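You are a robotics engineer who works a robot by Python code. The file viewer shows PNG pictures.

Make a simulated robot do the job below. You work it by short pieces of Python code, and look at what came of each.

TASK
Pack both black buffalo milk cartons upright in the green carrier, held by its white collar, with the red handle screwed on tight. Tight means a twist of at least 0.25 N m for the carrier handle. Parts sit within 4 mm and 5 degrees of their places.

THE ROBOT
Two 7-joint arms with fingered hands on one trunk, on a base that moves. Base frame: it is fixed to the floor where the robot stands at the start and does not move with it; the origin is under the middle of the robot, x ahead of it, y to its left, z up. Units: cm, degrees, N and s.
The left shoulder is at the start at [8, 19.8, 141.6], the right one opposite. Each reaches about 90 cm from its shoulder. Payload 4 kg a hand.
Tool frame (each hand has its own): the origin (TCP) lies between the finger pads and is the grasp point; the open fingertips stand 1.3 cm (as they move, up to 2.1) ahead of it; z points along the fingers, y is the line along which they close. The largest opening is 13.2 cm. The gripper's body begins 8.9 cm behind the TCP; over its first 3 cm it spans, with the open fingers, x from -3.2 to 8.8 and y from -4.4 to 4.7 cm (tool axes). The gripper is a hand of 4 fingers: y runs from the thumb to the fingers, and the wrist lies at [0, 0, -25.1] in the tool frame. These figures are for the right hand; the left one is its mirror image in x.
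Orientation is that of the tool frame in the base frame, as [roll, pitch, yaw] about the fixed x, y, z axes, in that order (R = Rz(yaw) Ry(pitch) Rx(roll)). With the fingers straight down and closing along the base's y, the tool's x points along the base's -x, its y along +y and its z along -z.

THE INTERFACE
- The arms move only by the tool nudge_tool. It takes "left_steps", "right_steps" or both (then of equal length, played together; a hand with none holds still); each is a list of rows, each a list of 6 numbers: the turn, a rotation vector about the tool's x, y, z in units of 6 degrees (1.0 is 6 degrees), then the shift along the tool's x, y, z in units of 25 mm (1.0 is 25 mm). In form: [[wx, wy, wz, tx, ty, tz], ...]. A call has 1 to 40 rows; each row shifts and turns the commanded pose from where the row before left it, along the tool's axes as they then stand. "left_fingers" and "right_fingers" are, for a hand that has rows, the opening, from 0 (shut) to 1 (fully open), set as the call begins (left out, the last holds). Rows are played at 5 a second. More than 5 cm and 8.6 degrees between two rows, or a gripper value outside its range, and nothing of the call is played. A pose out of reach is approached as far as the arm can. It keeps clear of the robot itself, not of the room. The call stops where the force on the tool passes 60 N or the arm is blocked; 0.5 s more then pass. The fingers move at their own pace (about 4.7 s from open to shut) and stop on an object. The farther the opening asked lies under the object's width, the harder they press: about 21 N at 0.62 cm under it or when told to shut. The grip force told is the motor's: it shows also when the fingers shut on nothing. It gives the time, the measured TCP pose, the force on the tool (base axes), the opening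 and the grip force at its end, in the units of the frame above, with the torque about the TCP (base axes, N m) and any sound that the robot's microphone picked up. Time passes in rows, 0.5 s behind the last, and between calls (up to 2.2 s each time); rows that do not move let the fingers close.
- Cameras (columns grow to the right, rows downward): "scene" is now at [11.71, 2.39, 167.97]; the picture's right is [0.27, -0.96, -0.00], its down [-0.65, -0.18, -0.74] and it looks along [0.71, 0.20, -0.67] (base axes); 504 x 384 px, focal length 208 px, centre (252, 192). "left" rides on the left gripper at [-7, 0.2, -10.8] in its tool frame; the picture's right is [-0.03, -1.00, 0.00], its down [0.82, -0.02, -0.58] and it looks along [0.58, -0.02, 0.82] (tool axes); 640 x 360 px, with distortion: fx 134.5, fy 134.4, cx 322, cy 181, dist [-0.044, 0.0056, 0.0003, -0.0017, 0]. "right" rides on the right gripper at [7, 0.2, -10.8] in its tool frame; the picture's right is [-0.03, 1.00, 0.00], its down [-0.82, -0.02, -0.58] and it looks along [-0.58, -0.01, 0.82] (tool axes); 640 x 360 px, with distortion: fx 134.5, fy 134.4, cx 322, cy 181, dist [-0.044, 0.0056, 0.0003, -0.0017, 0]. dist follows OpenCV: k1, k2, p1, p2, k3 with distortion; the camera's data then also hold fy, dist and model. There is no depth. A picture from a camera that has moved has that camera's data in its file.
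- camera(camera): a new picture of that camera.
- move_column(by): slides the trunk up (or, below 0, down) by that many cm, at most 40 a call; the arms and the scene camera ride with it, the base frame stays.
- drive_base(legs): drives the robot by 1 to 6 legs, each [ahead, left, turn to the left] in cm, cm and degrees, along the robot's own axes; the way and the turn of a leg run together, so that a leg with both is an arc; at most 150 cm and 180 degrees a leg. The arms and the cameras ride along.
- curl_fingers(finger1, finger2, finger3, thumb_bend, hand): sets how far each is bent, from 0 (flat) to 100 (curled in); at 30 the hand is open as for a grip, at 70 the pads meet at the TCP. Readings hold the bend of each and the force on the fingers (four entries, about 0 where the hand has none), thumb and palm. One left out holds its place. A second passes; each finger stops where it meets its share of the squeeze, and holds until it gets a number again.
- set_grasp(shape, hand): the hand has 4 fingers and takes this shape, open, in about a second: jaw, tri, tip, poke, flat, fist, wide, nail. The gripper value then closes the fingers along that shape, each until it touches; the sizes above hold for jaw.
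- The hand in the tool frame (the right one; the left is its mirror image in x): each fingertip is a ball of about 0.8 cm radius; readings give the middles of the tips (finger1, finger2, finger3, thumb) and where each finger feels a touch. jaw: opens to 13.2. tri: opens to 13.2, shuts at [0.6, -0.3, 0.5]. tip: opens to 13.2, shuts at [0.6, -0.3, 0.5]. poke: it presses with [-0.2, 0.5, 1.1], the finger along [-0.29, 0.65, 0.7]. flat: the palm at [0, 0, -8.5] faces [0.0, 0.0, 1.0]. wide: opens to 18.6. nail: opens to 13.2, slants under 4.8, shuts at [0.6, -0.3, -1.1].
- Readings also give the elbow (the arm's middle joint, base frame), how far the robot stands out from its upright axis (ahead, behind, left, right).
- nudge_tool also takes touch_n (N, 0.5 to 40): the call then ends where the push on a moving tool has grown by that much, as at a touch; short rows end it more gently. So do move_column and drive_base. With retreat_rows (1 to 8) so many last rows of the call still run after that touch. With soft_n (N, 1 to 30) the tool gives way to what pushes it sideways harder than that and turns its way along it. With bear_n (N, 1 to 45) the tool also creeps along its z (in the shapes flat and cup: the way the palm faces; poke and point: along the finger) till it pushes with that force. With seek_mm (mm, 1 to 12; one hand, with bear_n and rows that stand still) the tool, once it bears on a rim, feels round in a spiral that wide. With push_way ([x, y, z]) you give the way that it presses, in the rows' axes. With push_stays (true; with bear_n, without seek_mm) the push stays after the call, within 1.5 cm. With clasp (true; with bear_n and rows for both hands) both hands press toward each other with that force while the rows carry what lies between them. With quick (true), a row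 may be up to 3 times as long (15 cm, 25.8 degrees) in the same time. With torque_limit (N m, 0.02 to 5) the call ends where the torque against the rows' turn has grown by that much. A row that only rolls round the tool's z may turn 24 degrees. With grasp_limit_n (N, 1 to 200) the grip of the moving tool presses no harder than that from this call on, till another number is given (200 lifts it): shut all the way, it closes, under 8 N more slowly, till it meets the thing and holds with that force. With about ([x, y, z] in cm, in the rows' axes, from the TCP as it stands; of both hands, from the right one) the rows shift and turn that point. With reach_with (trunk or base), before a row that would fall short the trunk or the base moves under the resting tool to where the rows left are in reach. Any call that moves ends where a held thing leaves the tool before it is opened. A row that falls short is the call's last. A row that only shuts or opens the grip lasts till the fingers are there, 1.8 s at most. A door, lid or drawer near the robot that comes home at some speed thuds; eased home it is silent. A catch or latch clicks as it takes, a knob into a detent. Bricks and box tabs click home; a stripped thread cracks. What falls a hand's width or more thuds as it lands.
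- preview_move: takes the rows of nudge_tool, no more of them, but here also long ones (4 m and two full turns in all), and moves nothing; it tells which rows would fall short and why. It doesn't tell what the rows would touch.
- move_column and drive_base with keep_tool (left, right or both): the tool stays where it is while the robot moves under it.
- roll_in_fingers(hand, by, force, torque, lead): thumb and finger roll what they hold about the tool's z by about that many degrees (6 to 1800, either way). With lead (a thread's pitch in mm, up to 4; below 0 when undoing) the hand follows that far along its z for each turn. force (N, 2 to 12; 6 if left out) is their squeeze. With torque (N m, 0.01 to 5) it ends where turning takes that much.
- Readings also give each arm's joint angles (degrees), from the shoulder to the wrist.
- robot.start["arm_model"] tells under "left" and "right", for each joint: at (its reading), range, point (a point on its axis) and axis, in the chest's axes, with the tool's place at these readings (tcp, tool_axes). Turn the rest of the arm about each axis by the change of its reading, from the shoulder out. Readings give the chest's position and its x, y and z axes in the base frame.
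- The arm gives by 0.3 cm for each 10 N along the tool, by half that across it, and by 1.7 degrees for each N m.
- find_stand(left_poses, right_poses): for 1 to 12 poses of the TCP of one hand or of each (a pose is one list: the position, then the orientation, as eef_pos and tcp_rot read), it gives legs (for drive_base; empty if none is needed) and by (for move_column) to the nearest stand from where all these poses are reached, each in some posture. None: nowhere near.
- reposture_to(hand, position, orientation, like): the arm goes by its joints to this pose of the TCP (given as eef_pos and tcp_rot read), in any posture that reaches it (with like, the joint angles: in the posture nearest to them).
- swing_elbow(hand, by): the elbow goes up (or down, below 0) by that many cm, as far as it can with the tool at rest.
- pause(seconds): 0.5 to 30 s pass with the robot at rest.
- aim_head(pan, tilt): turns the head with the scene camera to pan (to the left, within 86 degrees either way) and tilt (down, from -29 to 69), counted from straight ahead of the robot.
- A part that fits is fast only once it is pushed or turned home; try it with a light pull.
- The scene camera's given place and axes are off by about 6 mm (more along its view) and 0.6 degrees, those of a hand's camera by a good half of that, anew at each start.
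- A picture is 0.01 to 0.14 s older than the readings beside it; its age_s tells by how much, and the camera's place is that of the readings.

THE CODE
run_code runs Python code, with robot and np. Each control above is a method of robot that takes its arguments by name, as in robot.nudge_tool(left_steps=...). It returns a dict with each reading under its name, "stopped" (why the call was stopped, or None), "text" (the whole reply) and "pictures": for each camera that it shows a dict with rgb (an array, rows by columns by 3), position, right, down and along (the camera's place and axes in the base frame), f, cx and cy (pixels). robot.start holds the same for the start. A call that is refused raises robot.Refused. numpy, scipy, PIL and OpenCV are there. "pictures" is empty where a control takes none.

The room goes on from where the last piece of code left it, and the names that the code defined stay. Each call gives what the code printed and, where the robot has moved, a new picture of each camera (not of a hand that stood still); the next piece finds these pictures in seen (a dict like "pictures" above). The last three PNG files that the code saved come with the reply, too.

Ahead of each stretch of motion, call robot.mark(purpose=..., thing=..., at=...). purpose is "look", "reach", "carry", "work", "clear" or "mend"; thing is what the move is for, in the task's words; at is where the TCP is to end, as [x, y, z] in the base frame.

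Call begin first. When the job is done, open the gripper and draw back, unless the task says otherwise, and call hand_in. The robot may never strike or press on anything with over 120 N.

Request:
begin()

```text
The code runs in /workdir/runs/start0.
time_s: 0.0
left_eef_pos: [38.94, 24.52, 98.74]
left_tcp_rot: [179.9, 0.0, 179.9]
left_ft_force: [0.8, -1.1, -1.0]
left_moment: [0.02, 0.02, 0.0]
left_grip_width: 13.18
left_gripper_force: 0.1
left_shape: jaw
left_bend: [30.0, 30.0, 30.0, 30.0]
left_finger forces: [0.0, 0.1, 0.1, 0.0, 0.1, 0.1]
left_fingertips: [[-1.8, 7.35, 0.54], [1.84, 7.37, 0.47], [1.84, -7.39, 0.52], [-1.88, -7.39, 0.49]]
left_joint angles: [8.6, -41.9, 75.5, 75.9, 54.6, -141.0, 136.0]
left_elbow: [9.23, 19.8, 117.17]
right_eef_pos: [45.11, -8.35, 98.72]
right_tcp_rot: [-180.0, -0.1, 179.9]
right_ft_force: [-0.1, 1.3, 0.4]
right_moment: [0.03, 0.0, 0.03]
right_grip_width: 13.17
right_gripper_force: 0.1
right_shape: jaw
right_bend: [30.0, 30.0, 30.0, 30.0]
right_finger forces: [0.0, 0.1, 0.0, 0.0, 0.0, 0.0]
right_fingertips: [[1.86, 7.35, 0.56], [-1.82, 7.33, 0.49], [-1.81, -7.37, 0.49], [1.8, -7.39, 0.57]]
right_joint angles: [-17.2, -9.0, 43.6, 82.3, 109.7, 159.7, 36.9]
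right_elbow: [17.7, -16.97, 113.22]
trunk travel left (down, up): [-82.5, 1.5]
robot x, y, heading: [-0.1, 0.04, -0.2]
stands out: [51.3, 27.5, 32.8, 28.2]
chest position: [0.19, 0.12, 141.59]
chest axes: [[1.0, 0.0, -0.0015], [0.0, 1.0, -0.0003], [0.0015, 0.0003, 1.0]]
head pan, tilt: [15.4, 42.2]
at 0 s; pictures: scene, right, left
```

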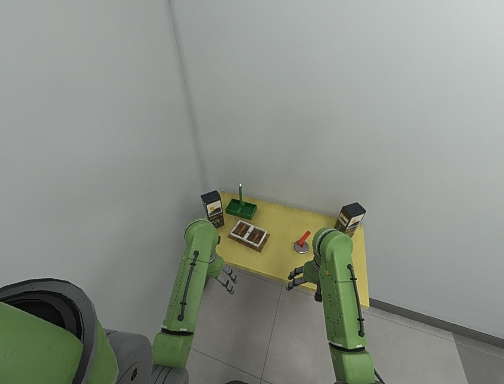

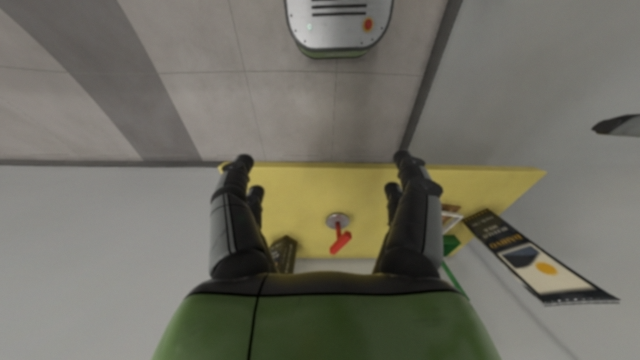

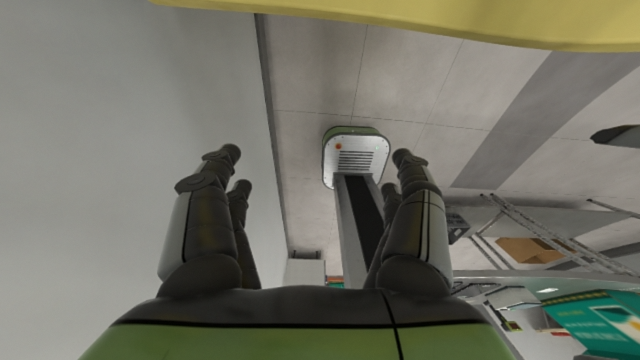

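```python
from PIL import Image
import cv2
S=robot.start
print(S.keys())
for k,p in S['pictures'].items():
    print(k,{a:b for a,b in p.items() if a!='rgb'})
print(S['arm_model'])
im=S['pictures']['scene']['rgb']
def crop(im,x0,y0,x1,y1,s,name):
    c=cv2.resize(np.ascontiguousarray(im[y0:y1,x0:x1]),None,fx=s,fy=s,interpolation=cv2.INTER_CUBIC)
    Image.fromarray(c).save(name)
crop(im,185,165,385,315,6,'a.png')
```

```text
dict_keys(['stopped', 'text', 'time_s', 'left_eef_pos', 'left_tcp_rot', 'left_ft_force', 'left_moment', 'left_grip_width', 'left_gripper_force', 'left_shape', 'left_bend', 'left_finger forces', 'left_fingertips', 'left_joint angles', 'left_elbow', 'right_eef_pos', 'right_tcp_rot', 'right_ft_force', 'right_moment', 'right_grip_width', 'right_gripper_force', 'right_shape', 'right_bend', 'right_finger forces', 'right_fingertips', 'right_joint angles', 'right_elbow', 'trunk travel left (down, up)', 'robot x, y, heading', 'stands out', 'chest position', 'chest axes', 'head pan, tilt', 'pictures', 'arm_model'])
scene {'position': array([ 11.71,   2.39, 167.97]), 'right': array([ 2.663e-01, -9.639e-01, -1.000e-04]), 'down': array([-0.6488, -0.1792, -0.7396]), 'along': array([ 0.7129,  0.197 , -0.6731]), 'f': 208.0, 'cx': 252.0, 'cy': 192.0, 'age_s': 0.113}
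right {'position': array([ 38.25,  -8.  , 109.41]), 'right': array([ 2.510e-02,  9.997e-01, -4.000e-04]), 'down': array([ 0.8165, -0.0202,  0.5771]), 'along': array([ 0.5769, -0.0148, -0.8167]), 'f': 134.5, 'cx': 322.0, 'cy': 181.0, 'fy': 134.4, 'dist': array([-0.044 ,  0.0056,  0.0003, -0.0017,  0.    ]), 'model': 'radial', 'age_s': 0.099}
left {'position': array([ 45.88,  24.51, 109.38]), 'right': array([ 2.500e-02, -9.997e-01, -8.000e-04]), 'down': array([-0.8159, -0.0208,  0.5779]), 'along': array([-0.5777, -0.0138, -0.8162]), 'f': 134.5, 'cx': 322.0, 'cy': 181.0, 'fy': 134.4, 'dist': array([-0.044 ,  0.0056,  0.0003, -0.0017,  0.    ]), 'model': 'radial', 'age_s': 0.111}
{'left': {'at': [8.58, -41.88, 75.49, 75.91, 54.6, -140.97, 136.02], 'range': [[-107.0, 107.0], [-66.0, 124.0], [-26.0, 95.0], [2.0, 147.0], [-164.0, 164.0], [-164.0, 164.0], [-172.0, 172.0]], 'point': [[7.78, 19.7, 10.04], [7.79, 19.7, 0.03], [-3.28, 18.04, -12.49], [8.9, 19.87, -24.46], [19.19, 21.43, -24.58], [38.52, 24.34, -17.61], [38.54, 24.36, -24.61]], 'axis': [[-0.0015, -0.0003, 1.0], [0.1492, -0.9888, -0.0001], [0.1492, -0.9888, -0.0001], [0.1492, -0.9888, -0.0001], [-0.9314, -0.1405, -0.3357], [-0.6253, -0.6017, 0.4969], [-0.0033, -0.0019, 1.0]], 'slides': [False, False, False, False, False, False, False], 'tcp': [38.6, 24.39, -42.75], 'tool_axes': [[-1.0, 0.0009, -0.0033], [0.0009, 1.0, 0.0019], [0.0033, 0.0019, -1.0]]}, 'right': {'at': [-17.22, -8.95, 43.64, 82.29, 109.72, 159.67, 36.95], 'range': [[-107.0, 107.0], [-66.0, 124.0], [-26.0, 95.0], [2.0, 147.0], [-164.0, 164.0], [-164.0, 164.0], [-172.0, 172.0]], 'point': [[7.78, -19.81, 10.02], [7.79, -19.8, 0.02], [5.32, -20.57, -16.57], [17.3, -16.86, -28.31], [27.17, -13.8, -27.08], [44.81, -8.33, -17.64], [44.83, -8.33, -24.64]], 'axis':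 [[0.0015, 0.0003, -1.0], [0.296, -0.9552, 0.0001], [0.296, -0.9552, 0.0001], [0.296, -0.9552, 0.0001], [0.8506, 0.2637, 0.455], [0.6932, 0.5207, -0.4984], [0.0023, 0.0005, -1.0]], 'slides': [False, False, False, False, False, False, False], 'tcp': [44.87, -8.32, -42.77], 'tool_axes': [[-1.0, 0.0001, -0.0023], [0.0001, 1.0, 0.0005], [0.0023, 0.0005, -1.0]]}}
at 0 s; pictures: a.png
```

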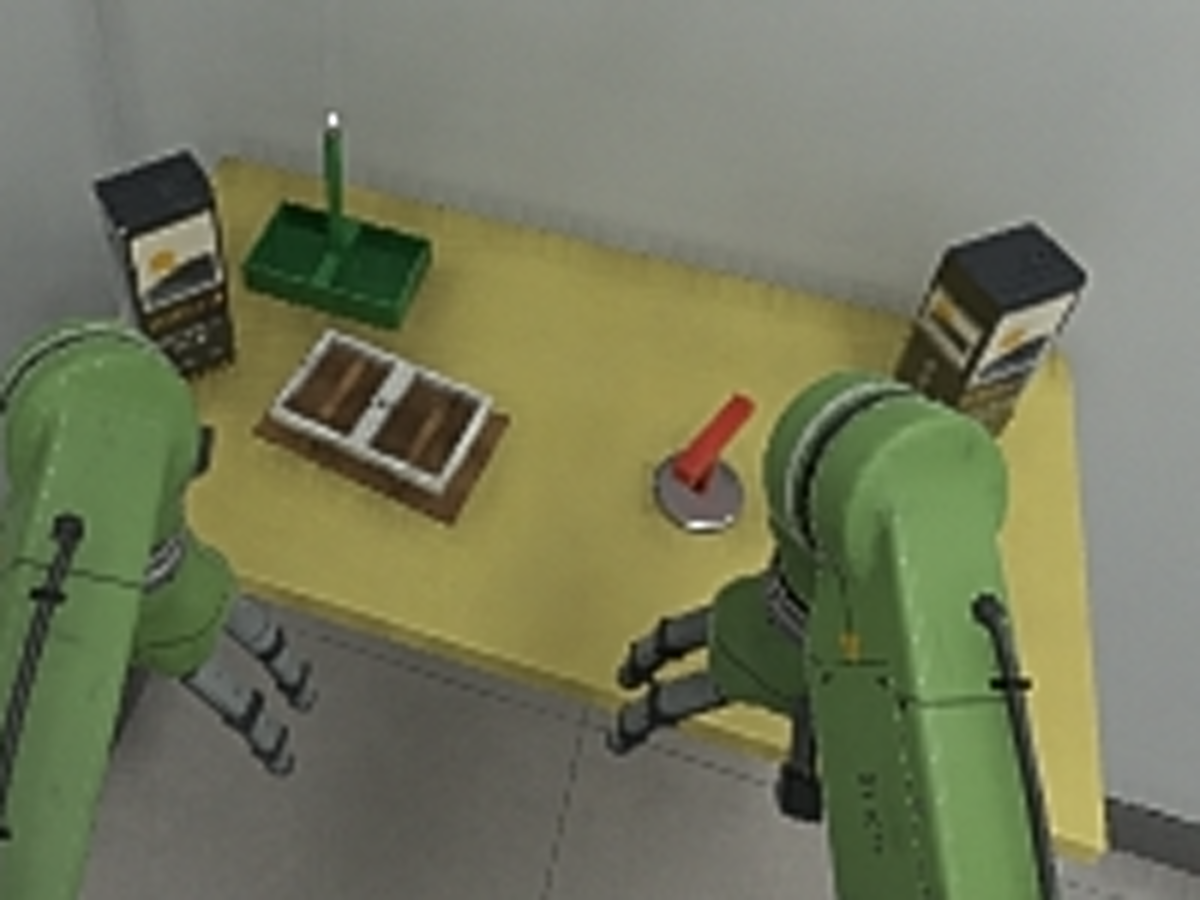

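```python
def grab(cam,n=6):
    ps=[robot.camera(camera=cam)['pictures'][cam] for _ in range(n)]
    p=dict(ps[-1]); p['rgb']=np.clip(np.mean([q['rgb'].astype(float) for q in ps],0)+.5,0,255).astype(np.uint8)
    return p
def ray(p,u,v):
    if 'dist' in p:
        K=np.array([[p['f'],0,p['cx']],[0,p['fy'],p['cy']],[0,0,1]])
        x,y=cv2.undistortPointsIter(np.array([[[u,v]]],float),K,np.array(p['dist']),None,None,(3,100,1e-9))[0,0]
    else: x,y=(u-p['cx'])/p['f'],(v-p['cy'])/p['f']
    d=x*np.array(p['right'])+y*np.array(p['down'])+np.array(p['along'])
    return np.array(p['position'],float),d/np.linalg.norm(d)
def onz(p,u,v,z):
    o,d=ray(p,u,v); return o+d*(z-o[2])/d[2]
def proj(p,P):
    P=np.atleast_2d(np.array(P,float))-p['position']
    X=np.stack([P@p['right'],P@p['down'],P@p['along']],1)
    x,y=X[:,0]/X[:,2],X[:,1]/X[:,2]
    if 'dist' in p:
        k1,k2,p1,p2,k3=p['dist']; r2=x*x+y*y; c=1+k1*r2+k2*r2**2+k3*r2**3
        x,y=x*c+2*p1*x*y+p2*(r2+2*x*x), y*c+p1*(r2+2*y*y)+2*p2*x*y
    return np.stack([x*p['f']+p['cx'],y*p.get('fy',p['f'])+p['cy']],1)
def tri(*obs):
    A=np.zeros((3,3));b=np.zeros(3);rs=[ray(*o) for o in obs]
    for o,d in rs:
        M=np.eye(3)-np.outer(d,d);A+=M;b+=M@o
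    P=np.linalg.solve(A,b)
    return P.round(2),[round(np.linalg.norm(np.cross(P-o,d)),2) for o,d in rs]
def crop(p,x0,y0,x1,y1,s,name,g=1.0,pts=None,lines=None,grid=10):
    im=p['rgb'] if isinstance(p,dict) else p
    c=cv2.resize(np.ascontiguousarray(im[y0:y1,x0:x1]),None,fx=s,fy=s,interpolation=cv2.INTER_CUBIC)
    c=(255*(c/255.)**g).astype(np.uint8)
    T=lambda u,v:(int(round((u-x0+.5)*s-.5)),int(round((v-y0+.5)*s-.5)))
    if grid:
        for u in range(-(-x0//grid)*grid,x1,grid):
            a=T(u,y0)[0]; cv2.line(c,(a,0),(a,8),(255,0,255),1); cv2.putText(c,str(u),(a-12,20),0,.4,(255,0,255),1)
        for v in range(-(-y0//grid)*grid,y1,grid):
            a=T(x0,v)[1]; cv2.line(c,(0,a),(8,a),(255,0,255),1); cv2.putText(c,str(v),(10,a+4),0,.4,(255,0,255),1)
    if pts is not None:
        for u,v in pts: cv2.circle(c,T(u,v),2,(0,255,255),-1)
    if lines is not None:
        for L in lines:
            L=np.array(L,float); Q=np.concatenate([np.linspace(L[i],L[i+1],8) for i in range(len(L)-1)])
            q=proj(p,Q)
            cv2.polylines(c,[np.array([T(*a) for a in q],np.int32)],False,(0,255,255),1,cv2.LINE_AA)
    Image.fromarray(c).save(name)
s0=grab('scene',10); r0=grab('right',8); l0=grab('left',4)
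crop(s0,195,178,280,258,13,'a.png',g=.8)
crop(r0,400,150,640,330,5,'b.png',g=.8)
crop(r0,250,195,390,285,8,'c.png',g=.8)
print(robot.camera(camera='scene')['text'])
```

```text
taken
at 0 s; pictures: a.png, b.png, c.png
```

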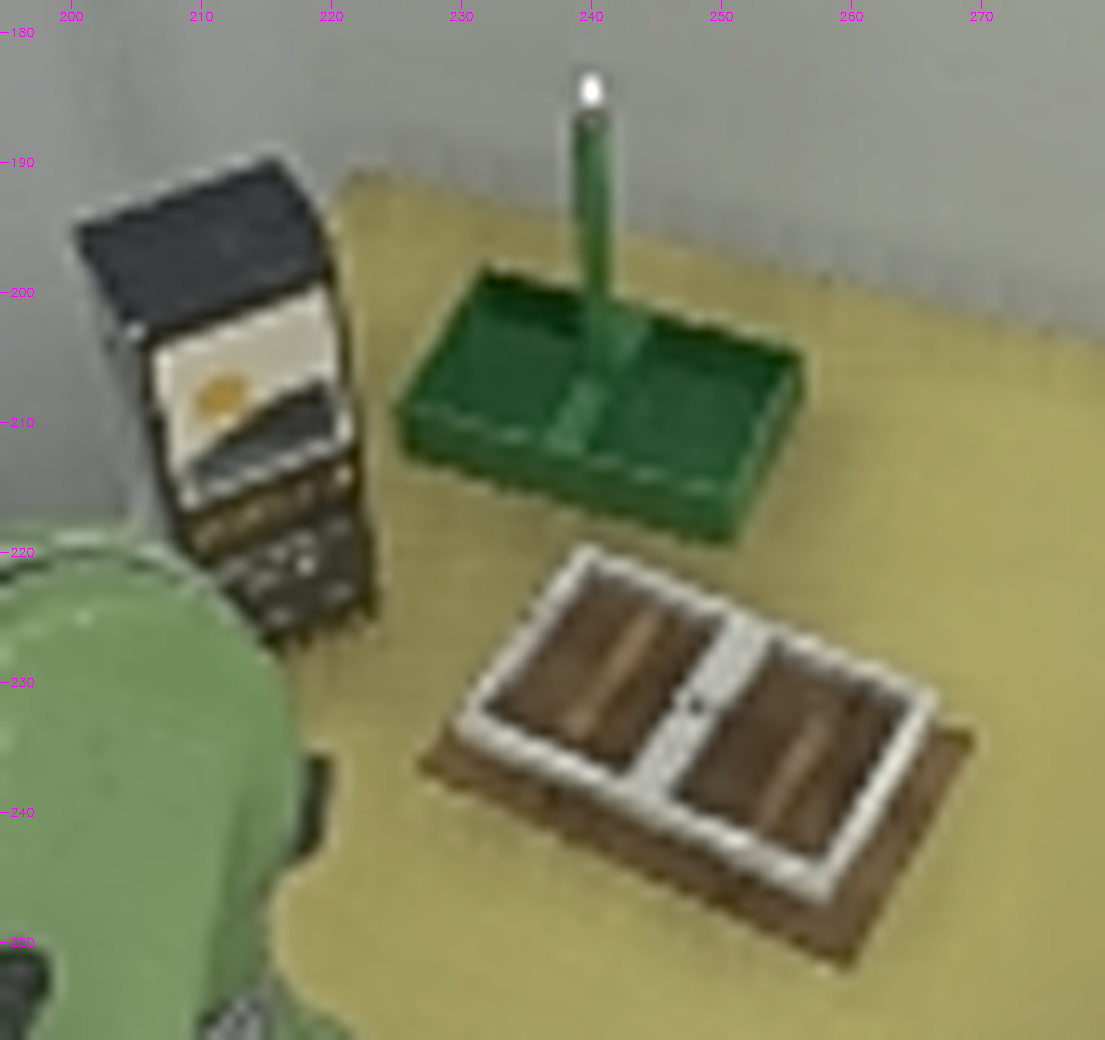

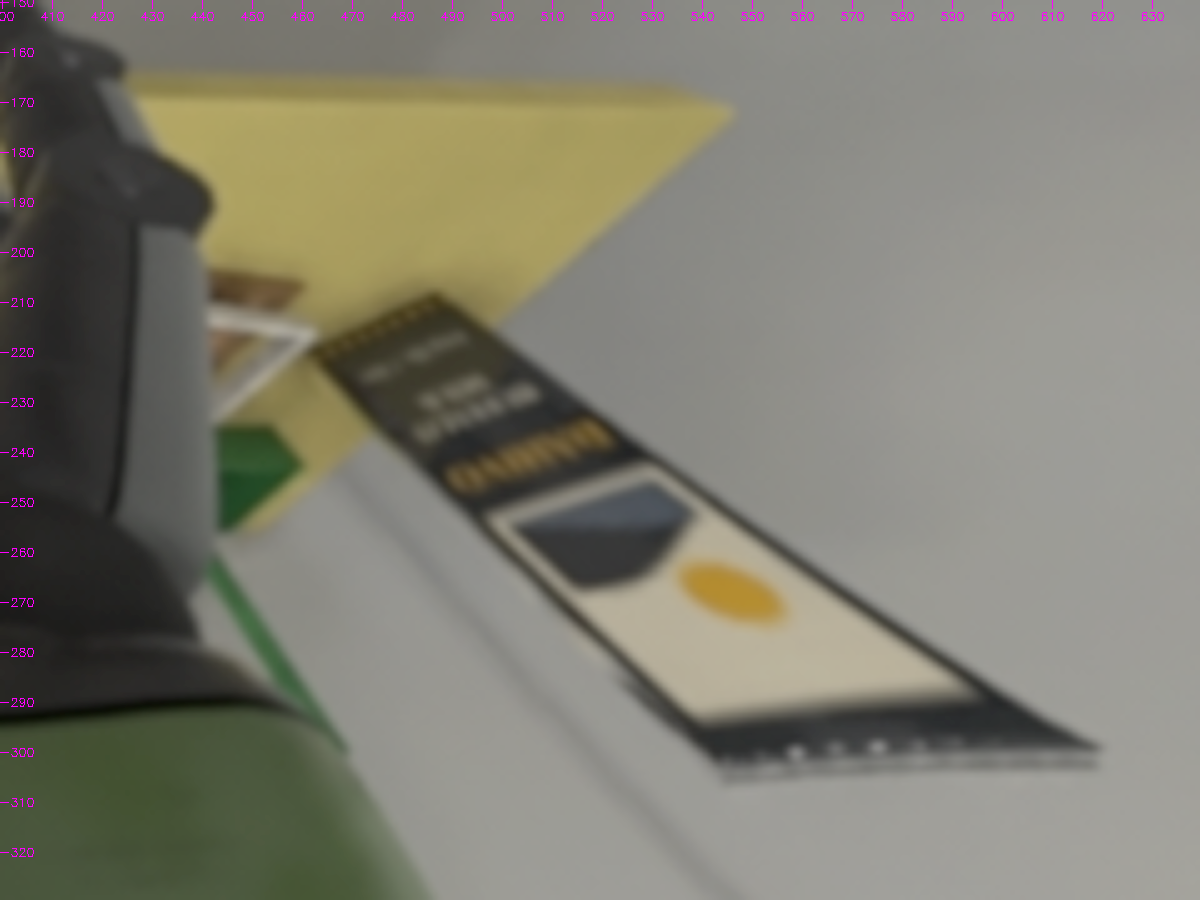

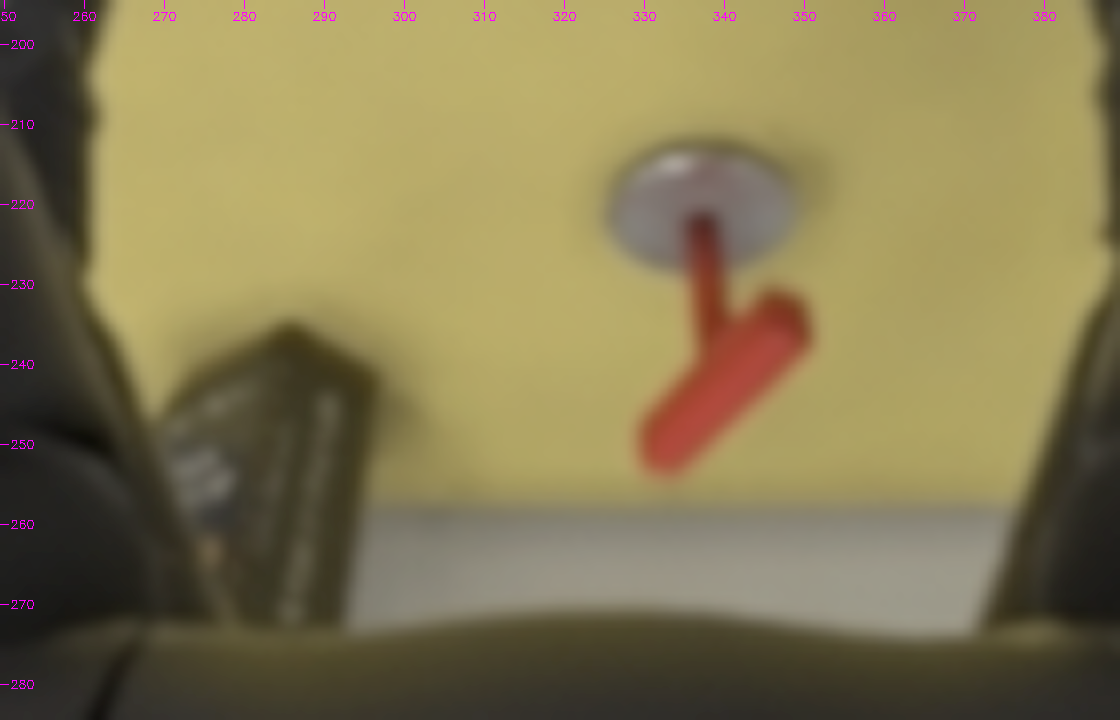

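```python
crop(s0,285,190,375,270,13,'a.png',g=.8)
print('table far-left corner',tri((s0,222,190.5),(r0,450,257.5)))
print('board corner near-left',tri((s0,226.5,236.3),(r0,460.5,206.5)))
print('collar near-left',tri((s0,229.5,232.7),(r0,463.5,216)))
print('tray near-left top',tri((s0,224.7,208.8),(r0,460.5,242.3)))
print('tray near-left bot',tri((s0,225.5,212.7),(r0,454,235)))
print('carton near right bottom',tri((s0,223.6,224.6),(r0,461.5,220)))
print('carton near right top',tri((s0,220,197.5),(r0,544,304)))
print('carton near left top',tri((s0,205,203),(r0,621,300)))
print('disc',tri((s0,301,246.3),(r0,337.3,220.5)))
print('table near right corner',tri((s0,369,306.5),(r0,219,166)))
```

```text
table far-left corner (array([97.05, 44.76, 84.08]), [np.float64(0.01), np.float64(0.01)])
board corner near-left (array([66.12, 30.37, 84.18]), [np.float64(0.24), np.float64(0.24)])
collar near-left (array([66.39, 28.7 , 87.3 ]), [np.float64(0.24), np.float64(0.24)])
tray near-left top (array([80.48, 36.68, 86.92]), [np.float64(0.37), np.float64(0.37)])
tray near-left bot (array([80.16, 36.3 , 84.34]), [np.float64(0.32), np.float64(0.32)])
carton near right bottom (array([72.33, 34.37, 84.21]), [np.float64(0.36), np.float64(0.36)])
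carton near right top (array([ 72.2 ,  33.93, 103.88]), [np.float64(0.09), np.float64(0.09)])
carton near left top (array([ 66.78,  38.86, 104.01]), [np.float64(0.39), np.float64(0.39)])
disc (array([69.72, -4.7 , 84.82]), [np.float64(0.32), np.float64(0.32)])
table near right corner (array([ 52.64, -33.23,  81.3 ]), [np.float64(0.34), np.float64(0.34)])
at 0 s; pictures: a.png
```

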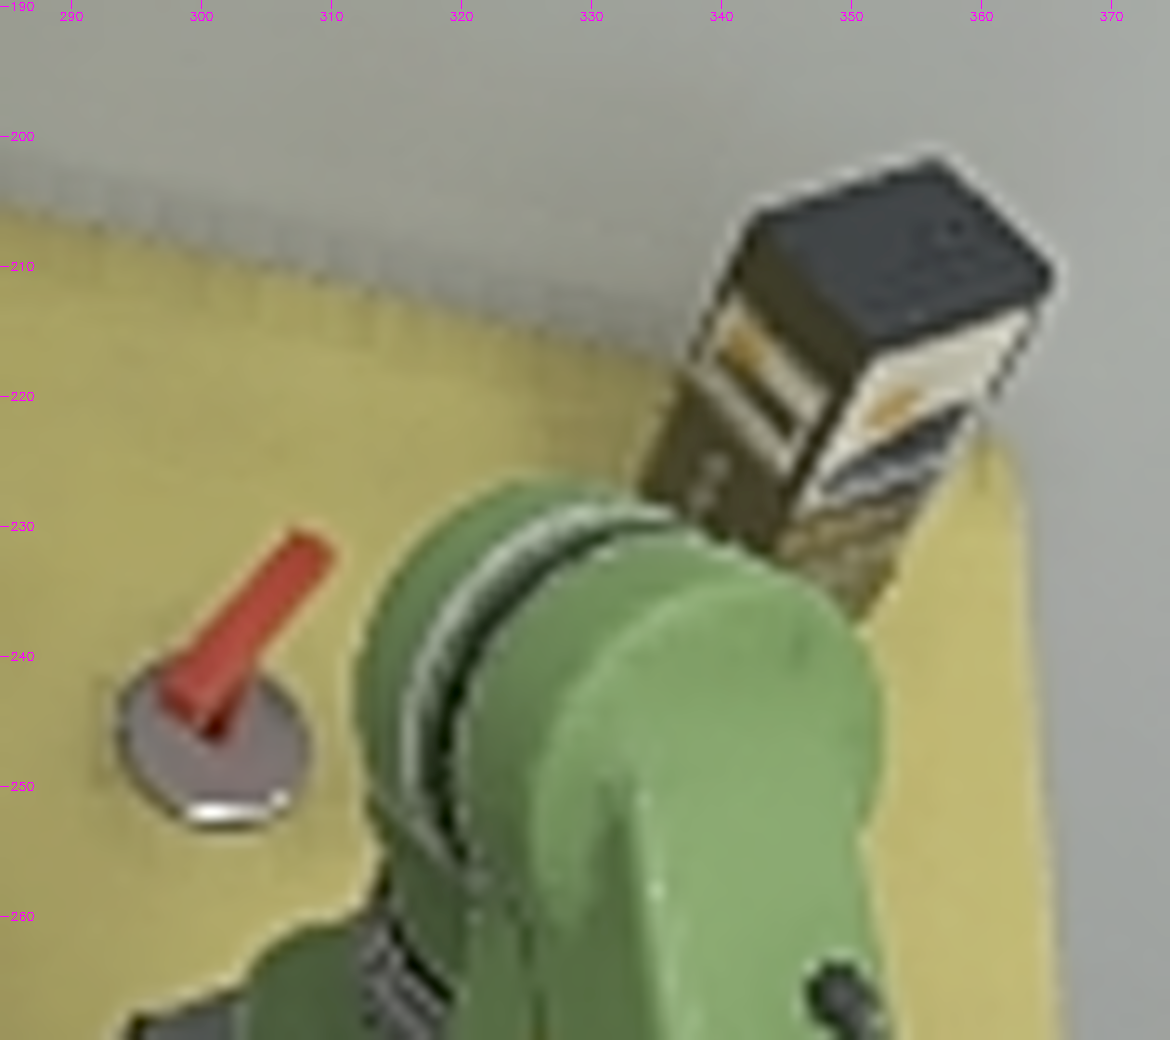

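```python
np.set_printoptions(precision=2,suppress=True,linewidth=150)
def quad(p,uv,z,name):
    P=np.array([onz(p,u,v,z) for u,v in uv]); print(name,'\n',P,'centre',P.mean(0))
    for i in range(len(P)):
        d=P[(i+1)%len(P)]-P[i]; print('   len %.2f ang %.1f'%(np.linalg.norm(d),np.degrees(np.arctan2(d[1],d[0]))))
quad(s0,[(205,203.2),(220.2,197.5),(215.6,189.5),(200,195.2)],104,'cartonL')
quad(s0,[(351.5,215.8),(365.8,210.3),(356.4,201.6),(342.3,206.1)],104,'cartonR')
quad(s0,[(224.7,208.8),(251,215.7),(256.6,204.8),(231.8,198)],87,'tray')
quad(s0,[(229.5,232.7),(258,245.7),(266.7,230.7),(239.5,219.2)],87.3,'collar')
print('hole',onz(s0,248,231.8,87.3))
print('handle ends',tri((s0,298.8,242.5),(r0,347.5,234)),tri((s0,308.2,232.3),(r0,332.5,250)))
print('stem bottom',tri((s0,301,245.7),(r0,337.3,222)))
for z in (100,102,104,106,108): print(z,onz(s0,240,186.3,z),onz(s0,240,183.3,z))
print('cartonR bottom',onz(r0,285.5,234.5,84.1),onz(r0,297,241.5,84.1),onz(r0,271.5,243.5,84.1))
print('table',onz(s0,361,223,84.1),onz(s0,369,305,84.1),onz(r0,547,172,84.1))
```

```text
cartonL 
 [[ 67.15  38.75 104.  ]
 [ 72.21  33.76 104.  ]
 [ 76.63  37.82 104.  ]
 [ 71.18  43.07 104.  ]] centre [ 71.79  38.35 104.  ]
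   len 7.11 ang -44.6
   len 6.01 ang 42.5
   len 7.57 ang 136.1
   len 5.91 ang -133.1
cartonR 
 [[ 76.38 -21.64 104.  ]
 [ 81.16 -27.6  104.  ]
 [ 85.57 -24.3  104.  ]
 [ 81.1  -18.27 104.  ]] centre [ 81.05 -22.95 104.  ]
   len 7.65 ang -51.3
   len 5.51 ang 36.9
   len 7.50 ang 126.6
   len 5.79 ang -144.5
tray 
 [[80.83 36.54 87.  ]
 [79.89 21.76 87.  ]
 [88.2  20.94 87.  ]
 [89.64 35.67 87.  ]] centre [84.64 28.73 87.  ]
   len 14.80 ang -93.6
   len 8.36 ang -5.6
   len 14.80 ang 84.4
   len 8.85 ang 174.4
collar 
 [[66.67 28.65 87.3 ]
 [63.35 13.87 87.3 ]
 [72.51 11.9  87.3 ]
 [75.85 26.65 87.3 ]] centre [69.59 20.27 87.3 ]
   len 15.15 ang -102.7
   len 9.37 ang -12.1
   len 15.13 ang 77.2
   len 9.40 ang 167.7
hole [69.51 20.34 87.3 ]
handle ends (array([67.02, -3.  , 90.99]), [np.float64(0.38), np.float64(0.38)]) (array([73.34, -6.45, 91.45]), [np.float64(0.36), np.float64(0.36)])
stem bottom (array([69.78, -4.69, 85.26]), [np.float64(0.26), np.float64(0.26)])
100 [ 86.19  29.2  100.  ] [ 88.41  29.92 100.  ]
102 [ 83.99  28.41 102.  ] [ 86.16  29.11 102.  ]
104 [ 81.8   27.62 104.  ] [ 83.9  28.3 104. ]
106 [ 79.61  26.84 106.  ] [ 81.64  27.49 106.  ]
108 [ 77.42  26.05 108.  ] [ 79.39  26.68 108.  ]
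cartonR bottom [ 77.11 -20.82  84.1 ] [ 81.31 -17.64  84.1 ] [ 82.52 -26.79  84.1 ]
table [ 92.62 -33.46  84.1 ] [ 51.52 -32.14  84.1 ] [54.78 45.92 84.1 ]
at 0 s; pictures: none, as the robot has not moved
```

```python
print('back wall floor',onz(s0,400,317,0),onz(s0,500,356,0), onz(r0,100,160,0))
print('left wall floor',onz(l0,266,40,0),onz(l0,283,220,0),onz(r0,445,10,0),onz(r0,412,115,0))
print('base',onz(r0,337,57,5),onz(r0,337,48,25),onz(r0,390,20,25),onz(r0,288,20,25))
for u,v in [(170,0),(190,100),(205,170)]:
    o,d=ray(s0,u,v); print('corner dir',d[1]/d[0])
L=[[71.8,38.35,101,180,0,46],[71.8,38.35,110,180,0,46],[85,32.7,107,180,0,85],[85,32.7,101,180,0,85],[69.6,20.3,87,180,0,78],[69.6,20.3,108,180,0,78],[84.6,28.7,108,180,0,85]]
Rr=[[81,-23,101,180,0,-142],[81,-23,110,180,0,-142],[84.3,24.8,108,180,0,-95],[84.3,24.8,101,180,0,-95],[69.8,-4.7,91,180,0,150],[84.6,28.7,112,180,0,150]]
print(robot.find_stand(left_poses=L,right_poses=Rr)['text'])
print(robot.find_stand(left_poses=L)['text'])
print(robot.find_stand(right_poses=Rr)['text'])
crop(l0,0,0,640,360,2,'a.png',grid=50)
crop(r0,0,0,640,360,2,'b.png',grid=50)
crop(s0,0,0,504,384,2,'c.png',grid=50)
```

```text
back wall floor [ 88.73 -87.26   0.  ] [  81.08 -143.81    0.  ] [  85.27 -222.7     0.  ]
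left wall floor [69.41 57.97  0.  ] [-93.23  70.39  -0.  ] [ 2.17 60.75  0.  ] [55.98 59.81  0.  ]
base [22.8  1.3  5. ] [22.49 -0.57 25.  ] [13.42 22.14 25.  ] [ 12.74 -21.84  25.  ]
corner dir 0.6151881830734431
corner dir 0.6122576675709357
corner dir 0.6013148432392011
legs: [[30.0, 7.5, 0.0], [0.0, 0.0, 15.0]]
by: 0.0
legs: [[22.5, 7.5, 0.0], [0.0, 0.0, -15.0]]
by: 0.0
legs: [[37.5, 15.0, 0.0]]
by: 0.0
at 0 s; pictures: scene, a.png, b.png, c.png
```

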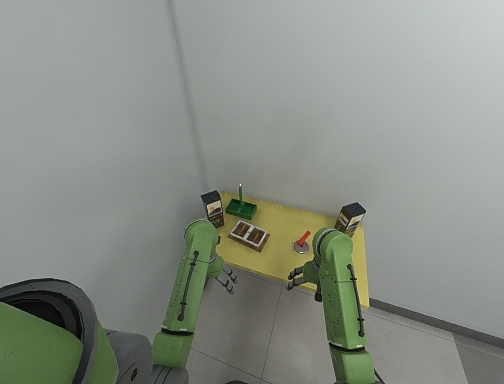

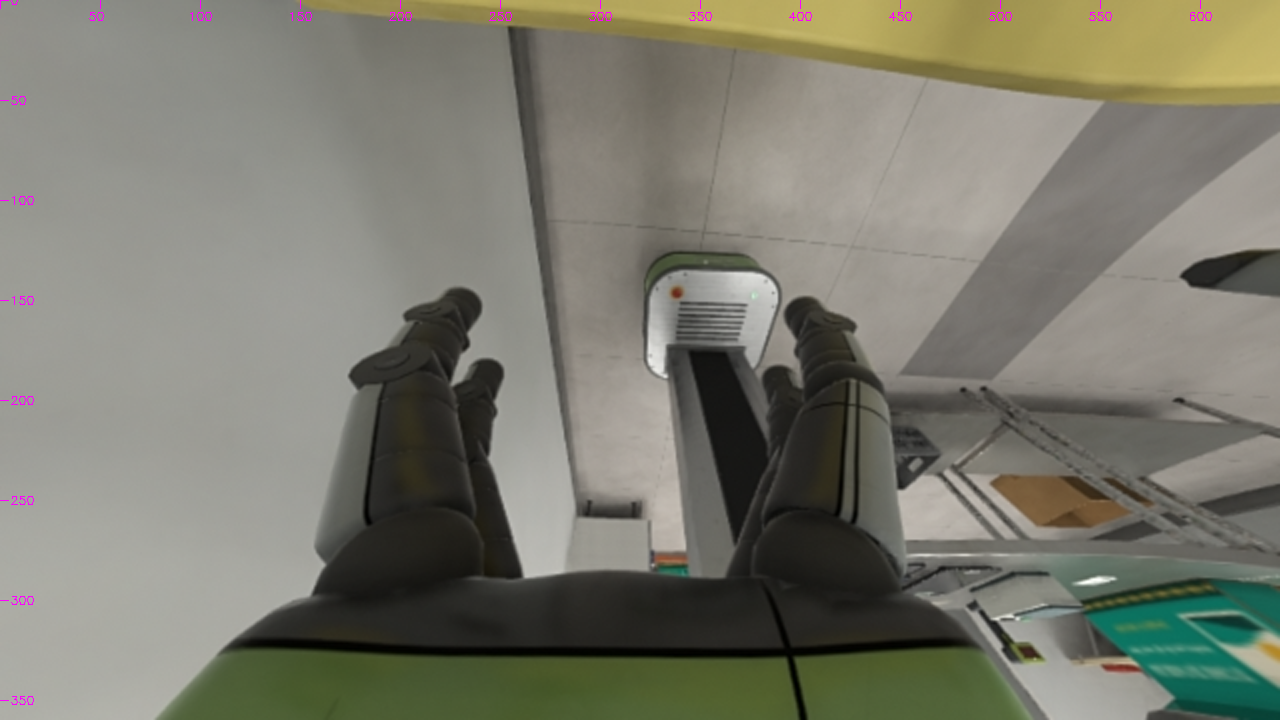

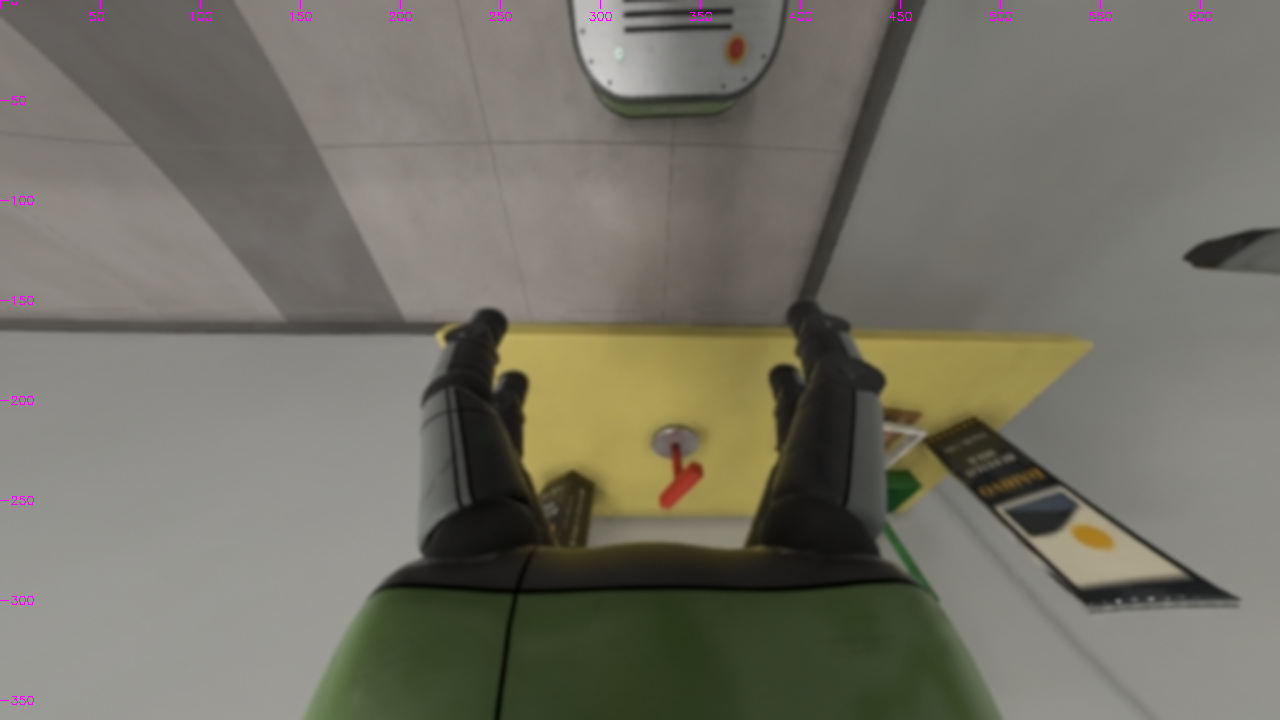

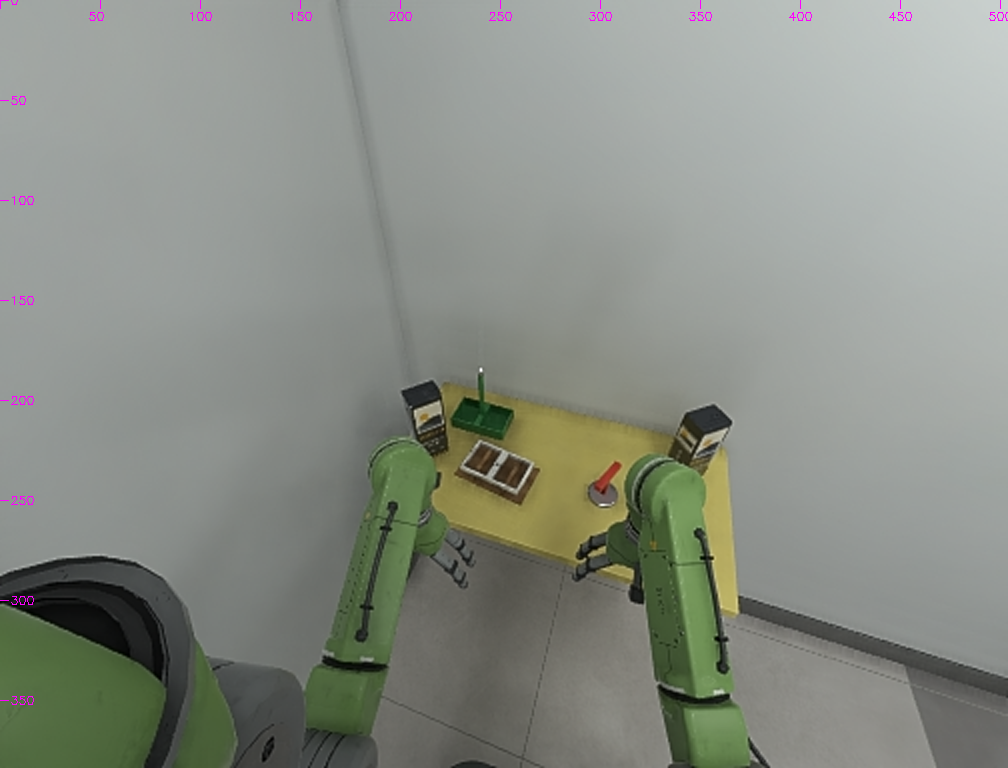

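```python
from scipy.spatial.transform import Rotation as Rot, Slerp
from scipy.optimize import least_squares, minimize
AM=S['arm_model']
def Rm(e): return Rot.from_euler('xyz',e,degrees=True).as_matrix()
def Rd(yaw): return Rm([180,0,yaw])
def rv(a,t):
    a=np.array(a,float);a/=np.linalg.norm(a);K=np.array([[0,-a[2],a[1]],[a[2],0,-a[0]],[-a[1],a[0],0]])
    return np.eye(3)+np.sin(t)*K+(1-np.cos(t))*K@K
def fk(h,q,allp=False):
    m=AM[h];R=np.eye(3);t=np.zeros(3);pts=[]
    for i in range(7):
        p=np.array(m['point'][i]);Ri=rv(m['axis'][i],np.radians(q[i]-m['at'][i]))
        pts.append(R@p+t)
        t=R@(p-Ri@p)+t;R=R@Ri
    P=R@np.array(m['tcp'])+t;RR=R@np.array(m['tool_axes']).T
    return (P,RR,np.array(pts)) if allp else (P,RR)
def ik(h,P,R,stand,q0=None,mar=3,zc=141.6):
    Rb=Rm([0,0,stand[2]]);Pc=Rb.T@(np.array(P)-[stand[0],stand[1],zc]);Rc=Rb.T@R
    rg=np.array(AM[h]['range']);q0=np.array(AM[h]['at'] if q0 is None else q0,float)
    q0=np.clip(q0,rg[:,0]+mar+.01,rg[:,1]-mar-.01)
    def f(q):
        p,r=fk(h,q);return np.r_[p-Pc,20*Rot.from_matrix(r@Rc.T).as_rotvec(),.002*(q-q0)]
    s=least_squares(f,q0,bounds=(rg[:,0]+mar,rg[:,1]-mar),max_nfev=60)
    return s.x,np.linalg.norm(s.fun[:6])
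for st in [(35,12,0),(33,10,10),(36,14,5),(38,16,0)]:
    print(st)
    for h,PP in (('left',L),('right',Rr)):
        q=None
        for p in PP:
            q,e=ik(h,p[:3],Rm(p[3:]),st,q);print('  ',h,p,q.round(0),round(e,2))
```

```text
(35, 12, 0)
   left [71.8, 38.35, 101, 180, 0, 46] [  13.  -38.   66.   89.   71. -161.   15.] 0.0
   left [71.8, 38.35, 110, 180, 0, 46] [  13.  -53.   92.   83.   71. -161.   15.] 2.02
   left [85, 32.7, 107, 180, 0, 85] [   1.  -14.   84.   44.   63. -152.   57.] 0.0
   left [85, 32.7, 101, 180, 0, 85] [   1.  -14.   72.   51.   54. -140.   48.] 0.0
   left [69.6, 20.3, 87, 180, 0, 78] [ -23.  -40.   60.   73.   37. -114.   48.] 0.0
   left [69.6, 20.3, 108, 180, 0, 78] [ -23.  -53.   92.   81.   72. -161.   83.] 0.9
   left [84.6, 28.7, 108, 180, 0, 85] [  -4.  -13.   81.   49.   72. -161.   71.] 0.0
   right [81, -23, 101, 180, 0, -142] [ 22. -12.  62.  64. 118. 151. -32.] 0.0
   right [81, -23, 110, 180, 0, -142] [ 22. -17.  90.  43. 108. 161. -41.] 0.0
   right [84.3, 24.8, 108, 180, 0, -95] [-38.  21.  54.  37. 121. 147. -16.] 0.0
   right [84.3, 24.8, 101, 180, 0, -95] [-38.  20.  43.  42. 131. 133.  -6.] 0.0
   right [69.8, -4.7, 91, 180, 0, 150] [ -7. -29.  33. 103. 128. 137.  75.] 0.0
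   right [84.6, 28.7, 112, 180, 0, 150] [-41.  35.  38.  45. 109. 161.  90.] 0.0
(33, 10, 10)
   left [71.8, 38.35, 101, 180, 0, 46] [   2.  -24.   62.   79.   72. -161.   15.] 0.0
   left [71.8, 38.35, 110, 180, 0, 46] [   2.  -36.   92.   65.   72. -161.   15.] 1.55
   left [85, 32.7, 107, 180, 0, 85] [  -8.    3.   72.   37.   59. -146.   51.] 0.0
   left [85, 32.7, 101, 180, 0, 85] [  -8.    3.   62.   42.   51. -135.   43.] 0.0
   left [69.6, 20.3, 87, 180, 0, 78] [ -28.  -28.   56.   65.   38. -115.   44.] 0.0
   left [69.6, 20.3, 108, 180, 0, 78] [ -28.  -39.   92.   66.   72. -161.   77.] 0.57
   left [84.6, 28.7, 108, 180, 0, 85] [ -13.    5.   66.   46.   69. -158.   66.] 0.0
   right [81, -23, 101, 180, 0, -142] [ 32. -16.  64.  66. 117. 151. -33.] 0.0
   right [81, -23, 110, 180, 0, -142] [ 32. -21.  92.  47. 108. 161. -41.] 0.31
   right [84.3, 24.8, 108, 180, 0, -95] [-29.  18.  55.  39. 119. 149. -16.] 0.0
   right [84.3, 24.8, 101, 180, 0, -95] [-29.  18.  44.  44. 129. 135.  -6.] 0.0
   right [69.8, -4.7, 91, 180, 0, 150] [  2. -31.  33. 105. 128. 137.  76.] 0.0
   right [84.6, 28.7, 112, 180, 0, 150] [-32.  32.  43.  43. 109. 161.  91.] 0.0
(36, 14, 5)
   left [71.8, 38.35, 101, 180, 0, 46] [   3.  -37.   66.   88.   72. -161.   20.] 0.0
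   left [71.8, 38.35, 110, 180, 0, 46] [   3.  -52.   92.   83.   72. -161.   20.] 2.02
   left [85, 32.7, 107, 180, 0, 85] [  -7.  -12.   82.   44.   63. -151.   60.] 0.0
   left [85, 32.7, 101, 180, 0, 85] [  -7.  -11.   70.   50.   54. -140.   51.] 0.0
   left [69.6, 20.3, 87, 180, 0, 78] [ -32.  -36.   59.   70.   38. -114.   53.] 0.0
   left [69.6, 20.3, 108, 180, 0, 78] [ -32.  -48.   92.   76.   72. -161.   87.] 0.87
   left [84.6, 28.7, 108, 180, 0, 85] [ -13.  -10.   78.   49.   72. -161.   74.] 0.0
   right [81, -23, 101, 180, 0, -142] [ 32. -16.  65.  65. 118. 151. -37.] 0.0
   right [81, -23, 110, 180, 0, -142] [ 32. -21.  92.  47. 108. 161. -46.] 0.3
   right [84.3, 24.8, 108, 180, 0, -95] [-33.   9.  63.  43. 114. 155. -23.] 0.0
   right [84.3, 24.8, 101, 180, 0, -95] [-33.   9.  50.  50. 126. 141. -12.] 0.0
   right [69.8, -4.7, 91, 180, 0, 150] [  4. -34.  34. 107. 129. 136.  70.] 0.0
   right [84.6, 28.7, 112, 180, 0, 150] [-36.  20.  60.  38. 109. 161.  89.] 0.0
(38, 16, 0)
   left [71.8, 38.35, 101, 180, 0, 46] [   6.  -45.   66.   97.   72. -161.   22.] 0.0
   left [71.8, 38.35, 110, 180, 0, 46] [   6.  -63.   92.   93.   72. -161.   22.] 1.85
   left [85, 32.7, 107, 180, 0, 85] [  -4.  -24.   89.   49.   65. -153.   64.] 0.0
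   left [85, 32.7, 101, 180, 0, 85] [  -4.  -22.   76.   56.   55. -142.   55.] 0.0
   left [69.6, 20.3, 87, 180, 0, 78] [ -33.  -42.   62.   72.   37. -113.   58.] 0.0
   left [69.6, 20.3, 108, 180, 0, 78] [ -33.  -56.   92.   83.   72. -161.   92.] 0.89
   left [84.6, 28.7, 108, 180, 0, 85] [ -10.  -21.   87.   52.   72. -161.   77.] 0.0
   right [81, -23, 101, 180, 0, -142] [ 29. -15.  65.  64. 118. 150. -39.] 0.0
   right [81, -23, 110, 180, 0, -142] [ 29. -20.  92.  46. 108. 161. -48.] 0.17
   right [84.3, 24.8, 108, 180, 0, -95] [-37.   6.  65.  44. 113. 156. -25.] 0.0
   right [84.3, 24.8, 101, 180, 0, -95] [-37.   6.  52.  52. 125. 142. -14.] 0.0
   right [69.8, -4.7, 91, 180, 0, 150] [  2. -35.  34. 107. 130. 135.  67.] 0.0
   right [84.6, 28.7, 112, 180, 0, 150] [-40.  16.  64.  37. 109. 161.  88.] 0.0
at 0 s; pictures: none, as the robot has not moved
```

```python
for r in (20,25,28,31,35,40,45,50,53,56,58,60,62):
    q=None;ok=[]
    for z in np.arange(84,124,1.):
        q,e=ik('left',[7.8+r,19.7,z],Rd(90),(0,0,0),q,mar=2)
        if e<.05: ok.append(z)
    print(r,(ok[0],ok[-1]) if ok else None)
def pose(h,st=None):
    st=st or last
    return np.array(st[h+'_eef_pos'],float),Rm(st[h+'_tcp_rot'])
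last=S
def path(P0,R0,wps,step=2.5,astep=7.0,smooth=True,n=None):
    # wps: list of (P,R); returns dense poses
    Ps=[np.array(P0,float)]+[np.array(w[0],float) for w in wps];Rs=[R0]+[w[1] for w in wps]
    c=[0]
    for i in range(len(wps)):
        a=np.degrees(Rot.from_matrix(Rs[i].T@Rs[i+1]).magnitude())
        c.append(c[-1]+max(np.linalg.norm(Ps[i+1]-Ps[i])/step,a/astep,1e-3))
    c=np.array(c)
    if n is None: n=max(1,int(np.ceil(c[-1]))+(2 if smooth and c[-1]>2 else 0))
    w=np.ones(n)
    if smooth and n>=5: w[0]=w[-1]=.35;w[1]=w[-2]=.75
    s=np.clip(np.cumsum(w)/w.sum()*c[-1],0,c[-1])
    sl=Slerp(c,Rot.from_matrix(np.array(Rs)))
    PP=np.stack([np.interp(s,c,[p[k] for p in Ps]) for k in range(3)],1)
    if smooth and len(wps)>1 and n>4:
        Q=np.vstack([Ps[0],PP]);Q[1:-1]=.25*Q[:-2]+.5*Q[1:-1]+.25*Q[2:];PP=Q[1:]
    return list(zip(PP,sl(s).as_matrix()))
def rows(P0,R0,poses):
    out=[];P,R=np.array(P0,float),R0
    for p,r in poses:
        out.append([*(np.degrees(Rot.from_matrix(R.T@r).as_rotvec())/6),*(R.T@(p-P)/2.5)]);P,R=p,r
    return [[float(x) for x in o] for o in out]
P,R=pose('left')
print(robot.preview_move(left_steps=rows(P,R,path(P,R,[([42,21,107],Rd(110)),([43,21,107.5],Rd(36))])))['text'])
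```

```text
20 (np.float64(84.0), np.float64(104.0))
25 (np.float64(84.0), np.float64(107.0))
28 (np.float64(84.0), np.float64(106.0))
31 (np.float64(84.0), np.float64(106.0))
35 (np.float64(84.0), np.float64(107.0))
40 (np.float64(84.0), np.float64(110.0))
45 (np.float64(84.0), np.float64(114.0))
50 (np.float64(84.0), np.float64(122.0))
53 (np.float64(84.0), np.float64(123.0))
56 (np.float64(85.0), np.float64(123.0))
58 (np.float64(88.0), np.float64(123.0))
60 (np.float64(93.0), np.float64(123.0))
62 (np.float64(98.0), np.float64(123.0))
every row is in reach
left fingertips at the last pose, as now bent (base frame): [[45.7, 13.9, 107.0], [48.6, 16.0, 107.0], [39.9, 28.0, 107.0], [37.0, 25.8, 107.0]]
at 0 s; pictures: scene
```

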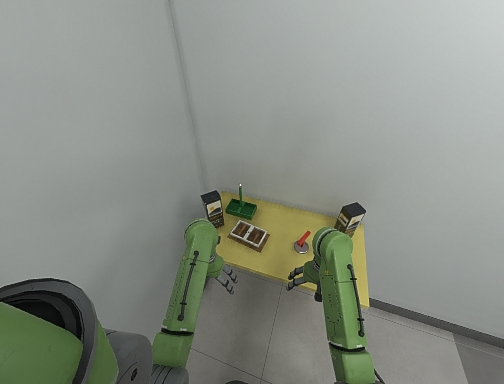

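```python
def show(r,hs=('left','right')):
    print('t',r['time_s'],'stopped:',r['stopped'])
    for h in hs:
        print(h,r[h+'_eef_pos'],r[h+'_tcp_rot'],'F',r[h+'_ft_force'],'M',r[h+'_moment'],'w',r[h+'_grip_width'],'gf',r[h+'_gripper_force'],'ff',r[h+'_finger forces'],'q',r[h+'_joint angles'])
    print('base',r['robot x, y, heading'],'chest',r['chest position'])
    known=set(S.keys())
    for l in r['text'].split('\n'):
        if l.split(':')[0] not in known: print('  >',l)
Rb=Rm([0,0,15]);w2r=lambda P:Rb.T@(np.array(P,float)-[31,9,0])
tl=w2r([67,35,107.3]);tr=w2r([76.5,-25,107.3]);print(tl,tr)
Pl,Rl=pose('left');Pr,Rr_=pose('right')
ml=(Pl+tl)/2
ls=rows(Pl,Rl,path(Pl,Rl,[(ml,Rd(105.5)),(tl,Rd(31))],n=20))
rs=rows(Pr,Rr_,path(Pr,Rr_,[([44,-28,103.3],Rd(192)),(tr,Rd(203))],n=20))
pv=robot.preview_move(left_steps=ls,right_steps=rs)['text'];print(pv)
if 'every row is in reach' in pv and 'short' not in pv:
    robot.mark(purpose='reach',thing='black buffalo milk cartons',at=[67,35,107.3])
    last=robot.nudge_tool(left_steps=ls,right_steps=rs);show(last)
    s1=grab('scene');l1=grab('left');r1=grab('right')
    if not last['stopped'] and last['left_eef_pos'][2]>106.5 and last['right_eef_pos'][2]>106.5:
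        last=robot.drive_base(legs=[[32,4.9,15]]);show(last)
        s2=grab('scene',10);l2=grab('left');r2=grab('right');st2=last
```

```text
[ 41.5  15.8 107.3] [ 35.15 -44.62 107.3 ]
every row is in reach
left fingertips at the last pose, as now bent (base frame): [[43.6, 8.4, 106.8], [46.7, 10.3, 106.8], [39.1, 23.0, 106.8], [36.0, 21.1, 106.8]]
right fingertips at the last pose, as now bent (base frame): [[30.6, -38.5, 106.8], [33.9, -37.1, 106.8], [39.7, -50.7, 106.8], [36.4, -52.1, 106.8]]
t 5.1 stopped: None
left [41.18, 15.68, 107.31] [179.9, 0.0, 31.1] F [0.1, -0.1, 0.4] M [0.0, 0.04, -0.02] w 13.18 gf 0.0 ff [0.0, 0.0, 0.0, 0.1, 0.0, 0.0] q [-6.8, -39.2, 90.4, 67.1, 75.3, -165.0, 23.2]
right [35.24, -44.79, 107.16] [179.9, 0.2, -156.8] F [0.1, 0.3, 0.2] M [-0.02, 0.01, 0.03] w 13.17 gf 0.1 ff [0.1, 0.1, 0.0, 0.1, 0.0, 0.0] q [42.7, -30.0, 89.0, 57.9, 110.3, 159.3, -45.7]
base [-0.1, 0.04, -0.2] chest [0.18, -0.04, 141.84]
  > left joints allow a turn about the tool's z of: [190.0, -150.0]
  > right joints allow a turn about the tool's z of: [220.0, -130.0]
t 8.2 stopped: None
left [67.15, 34.67, 107.32] [-179.8, 0.1, 45.9] F [-0.8, 0.9, 0.4] M [0.01, 0.01, 0.01] w 13.18 gf 0.0 ff [0.1, 0.0, 0.0, 0.0, 0.0, 0.0] q [-6.8, -39.2, 90.5, 67.0, 75.3, -165.0, 23.2]
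right [76.77, -25.13, 107.19] [179.8, 0.0, -142.0] F [-0.5, 0.7, 0.5] M [-0.04, 0.02, 0.04] w 13.17 gf 0.0 ff [0.1, 0.0, 0.0, 0.1, 0.1, 0.0] q [42.7, -29.9, 89.2, 57.6, 110.3, 159.4, -45.8]
base [31.57, 9.0, 14.9] chest [31.53, 8.93, 141.97]
at 8 s; pictures: scene, right, left
```

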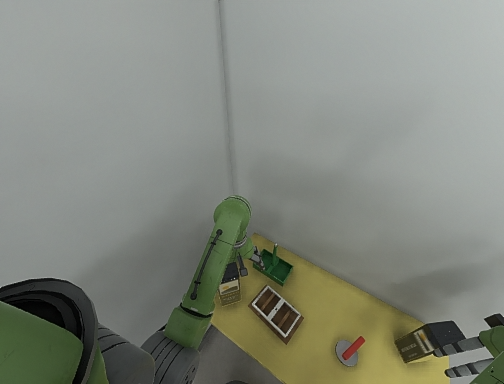

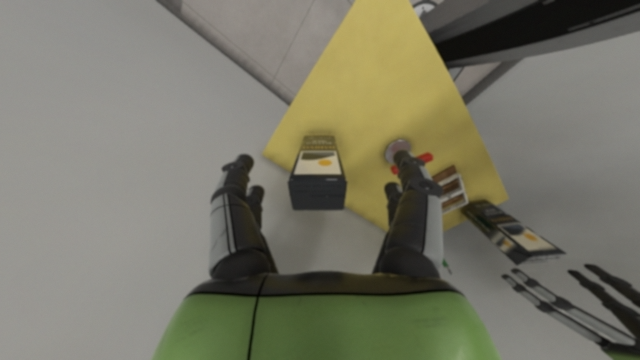

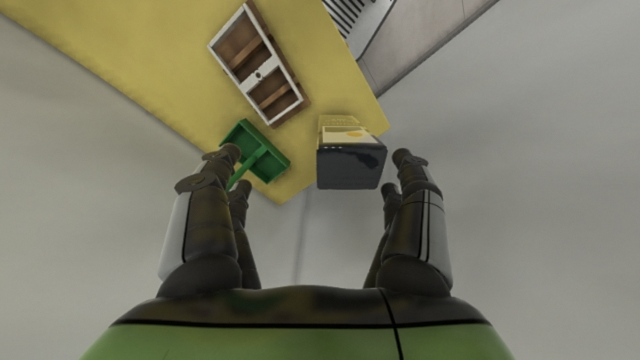

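```python
crop(l2,300,105,400,200,11,'a.png',g=.7)
crop(l2,205,108,305,203,11,'b.png',g=.6)
crop(r2,270,125,370,220,11,'c.png',g=.7)
```

```text
at 8 s; pictures: a.png, b.png, c.png
```

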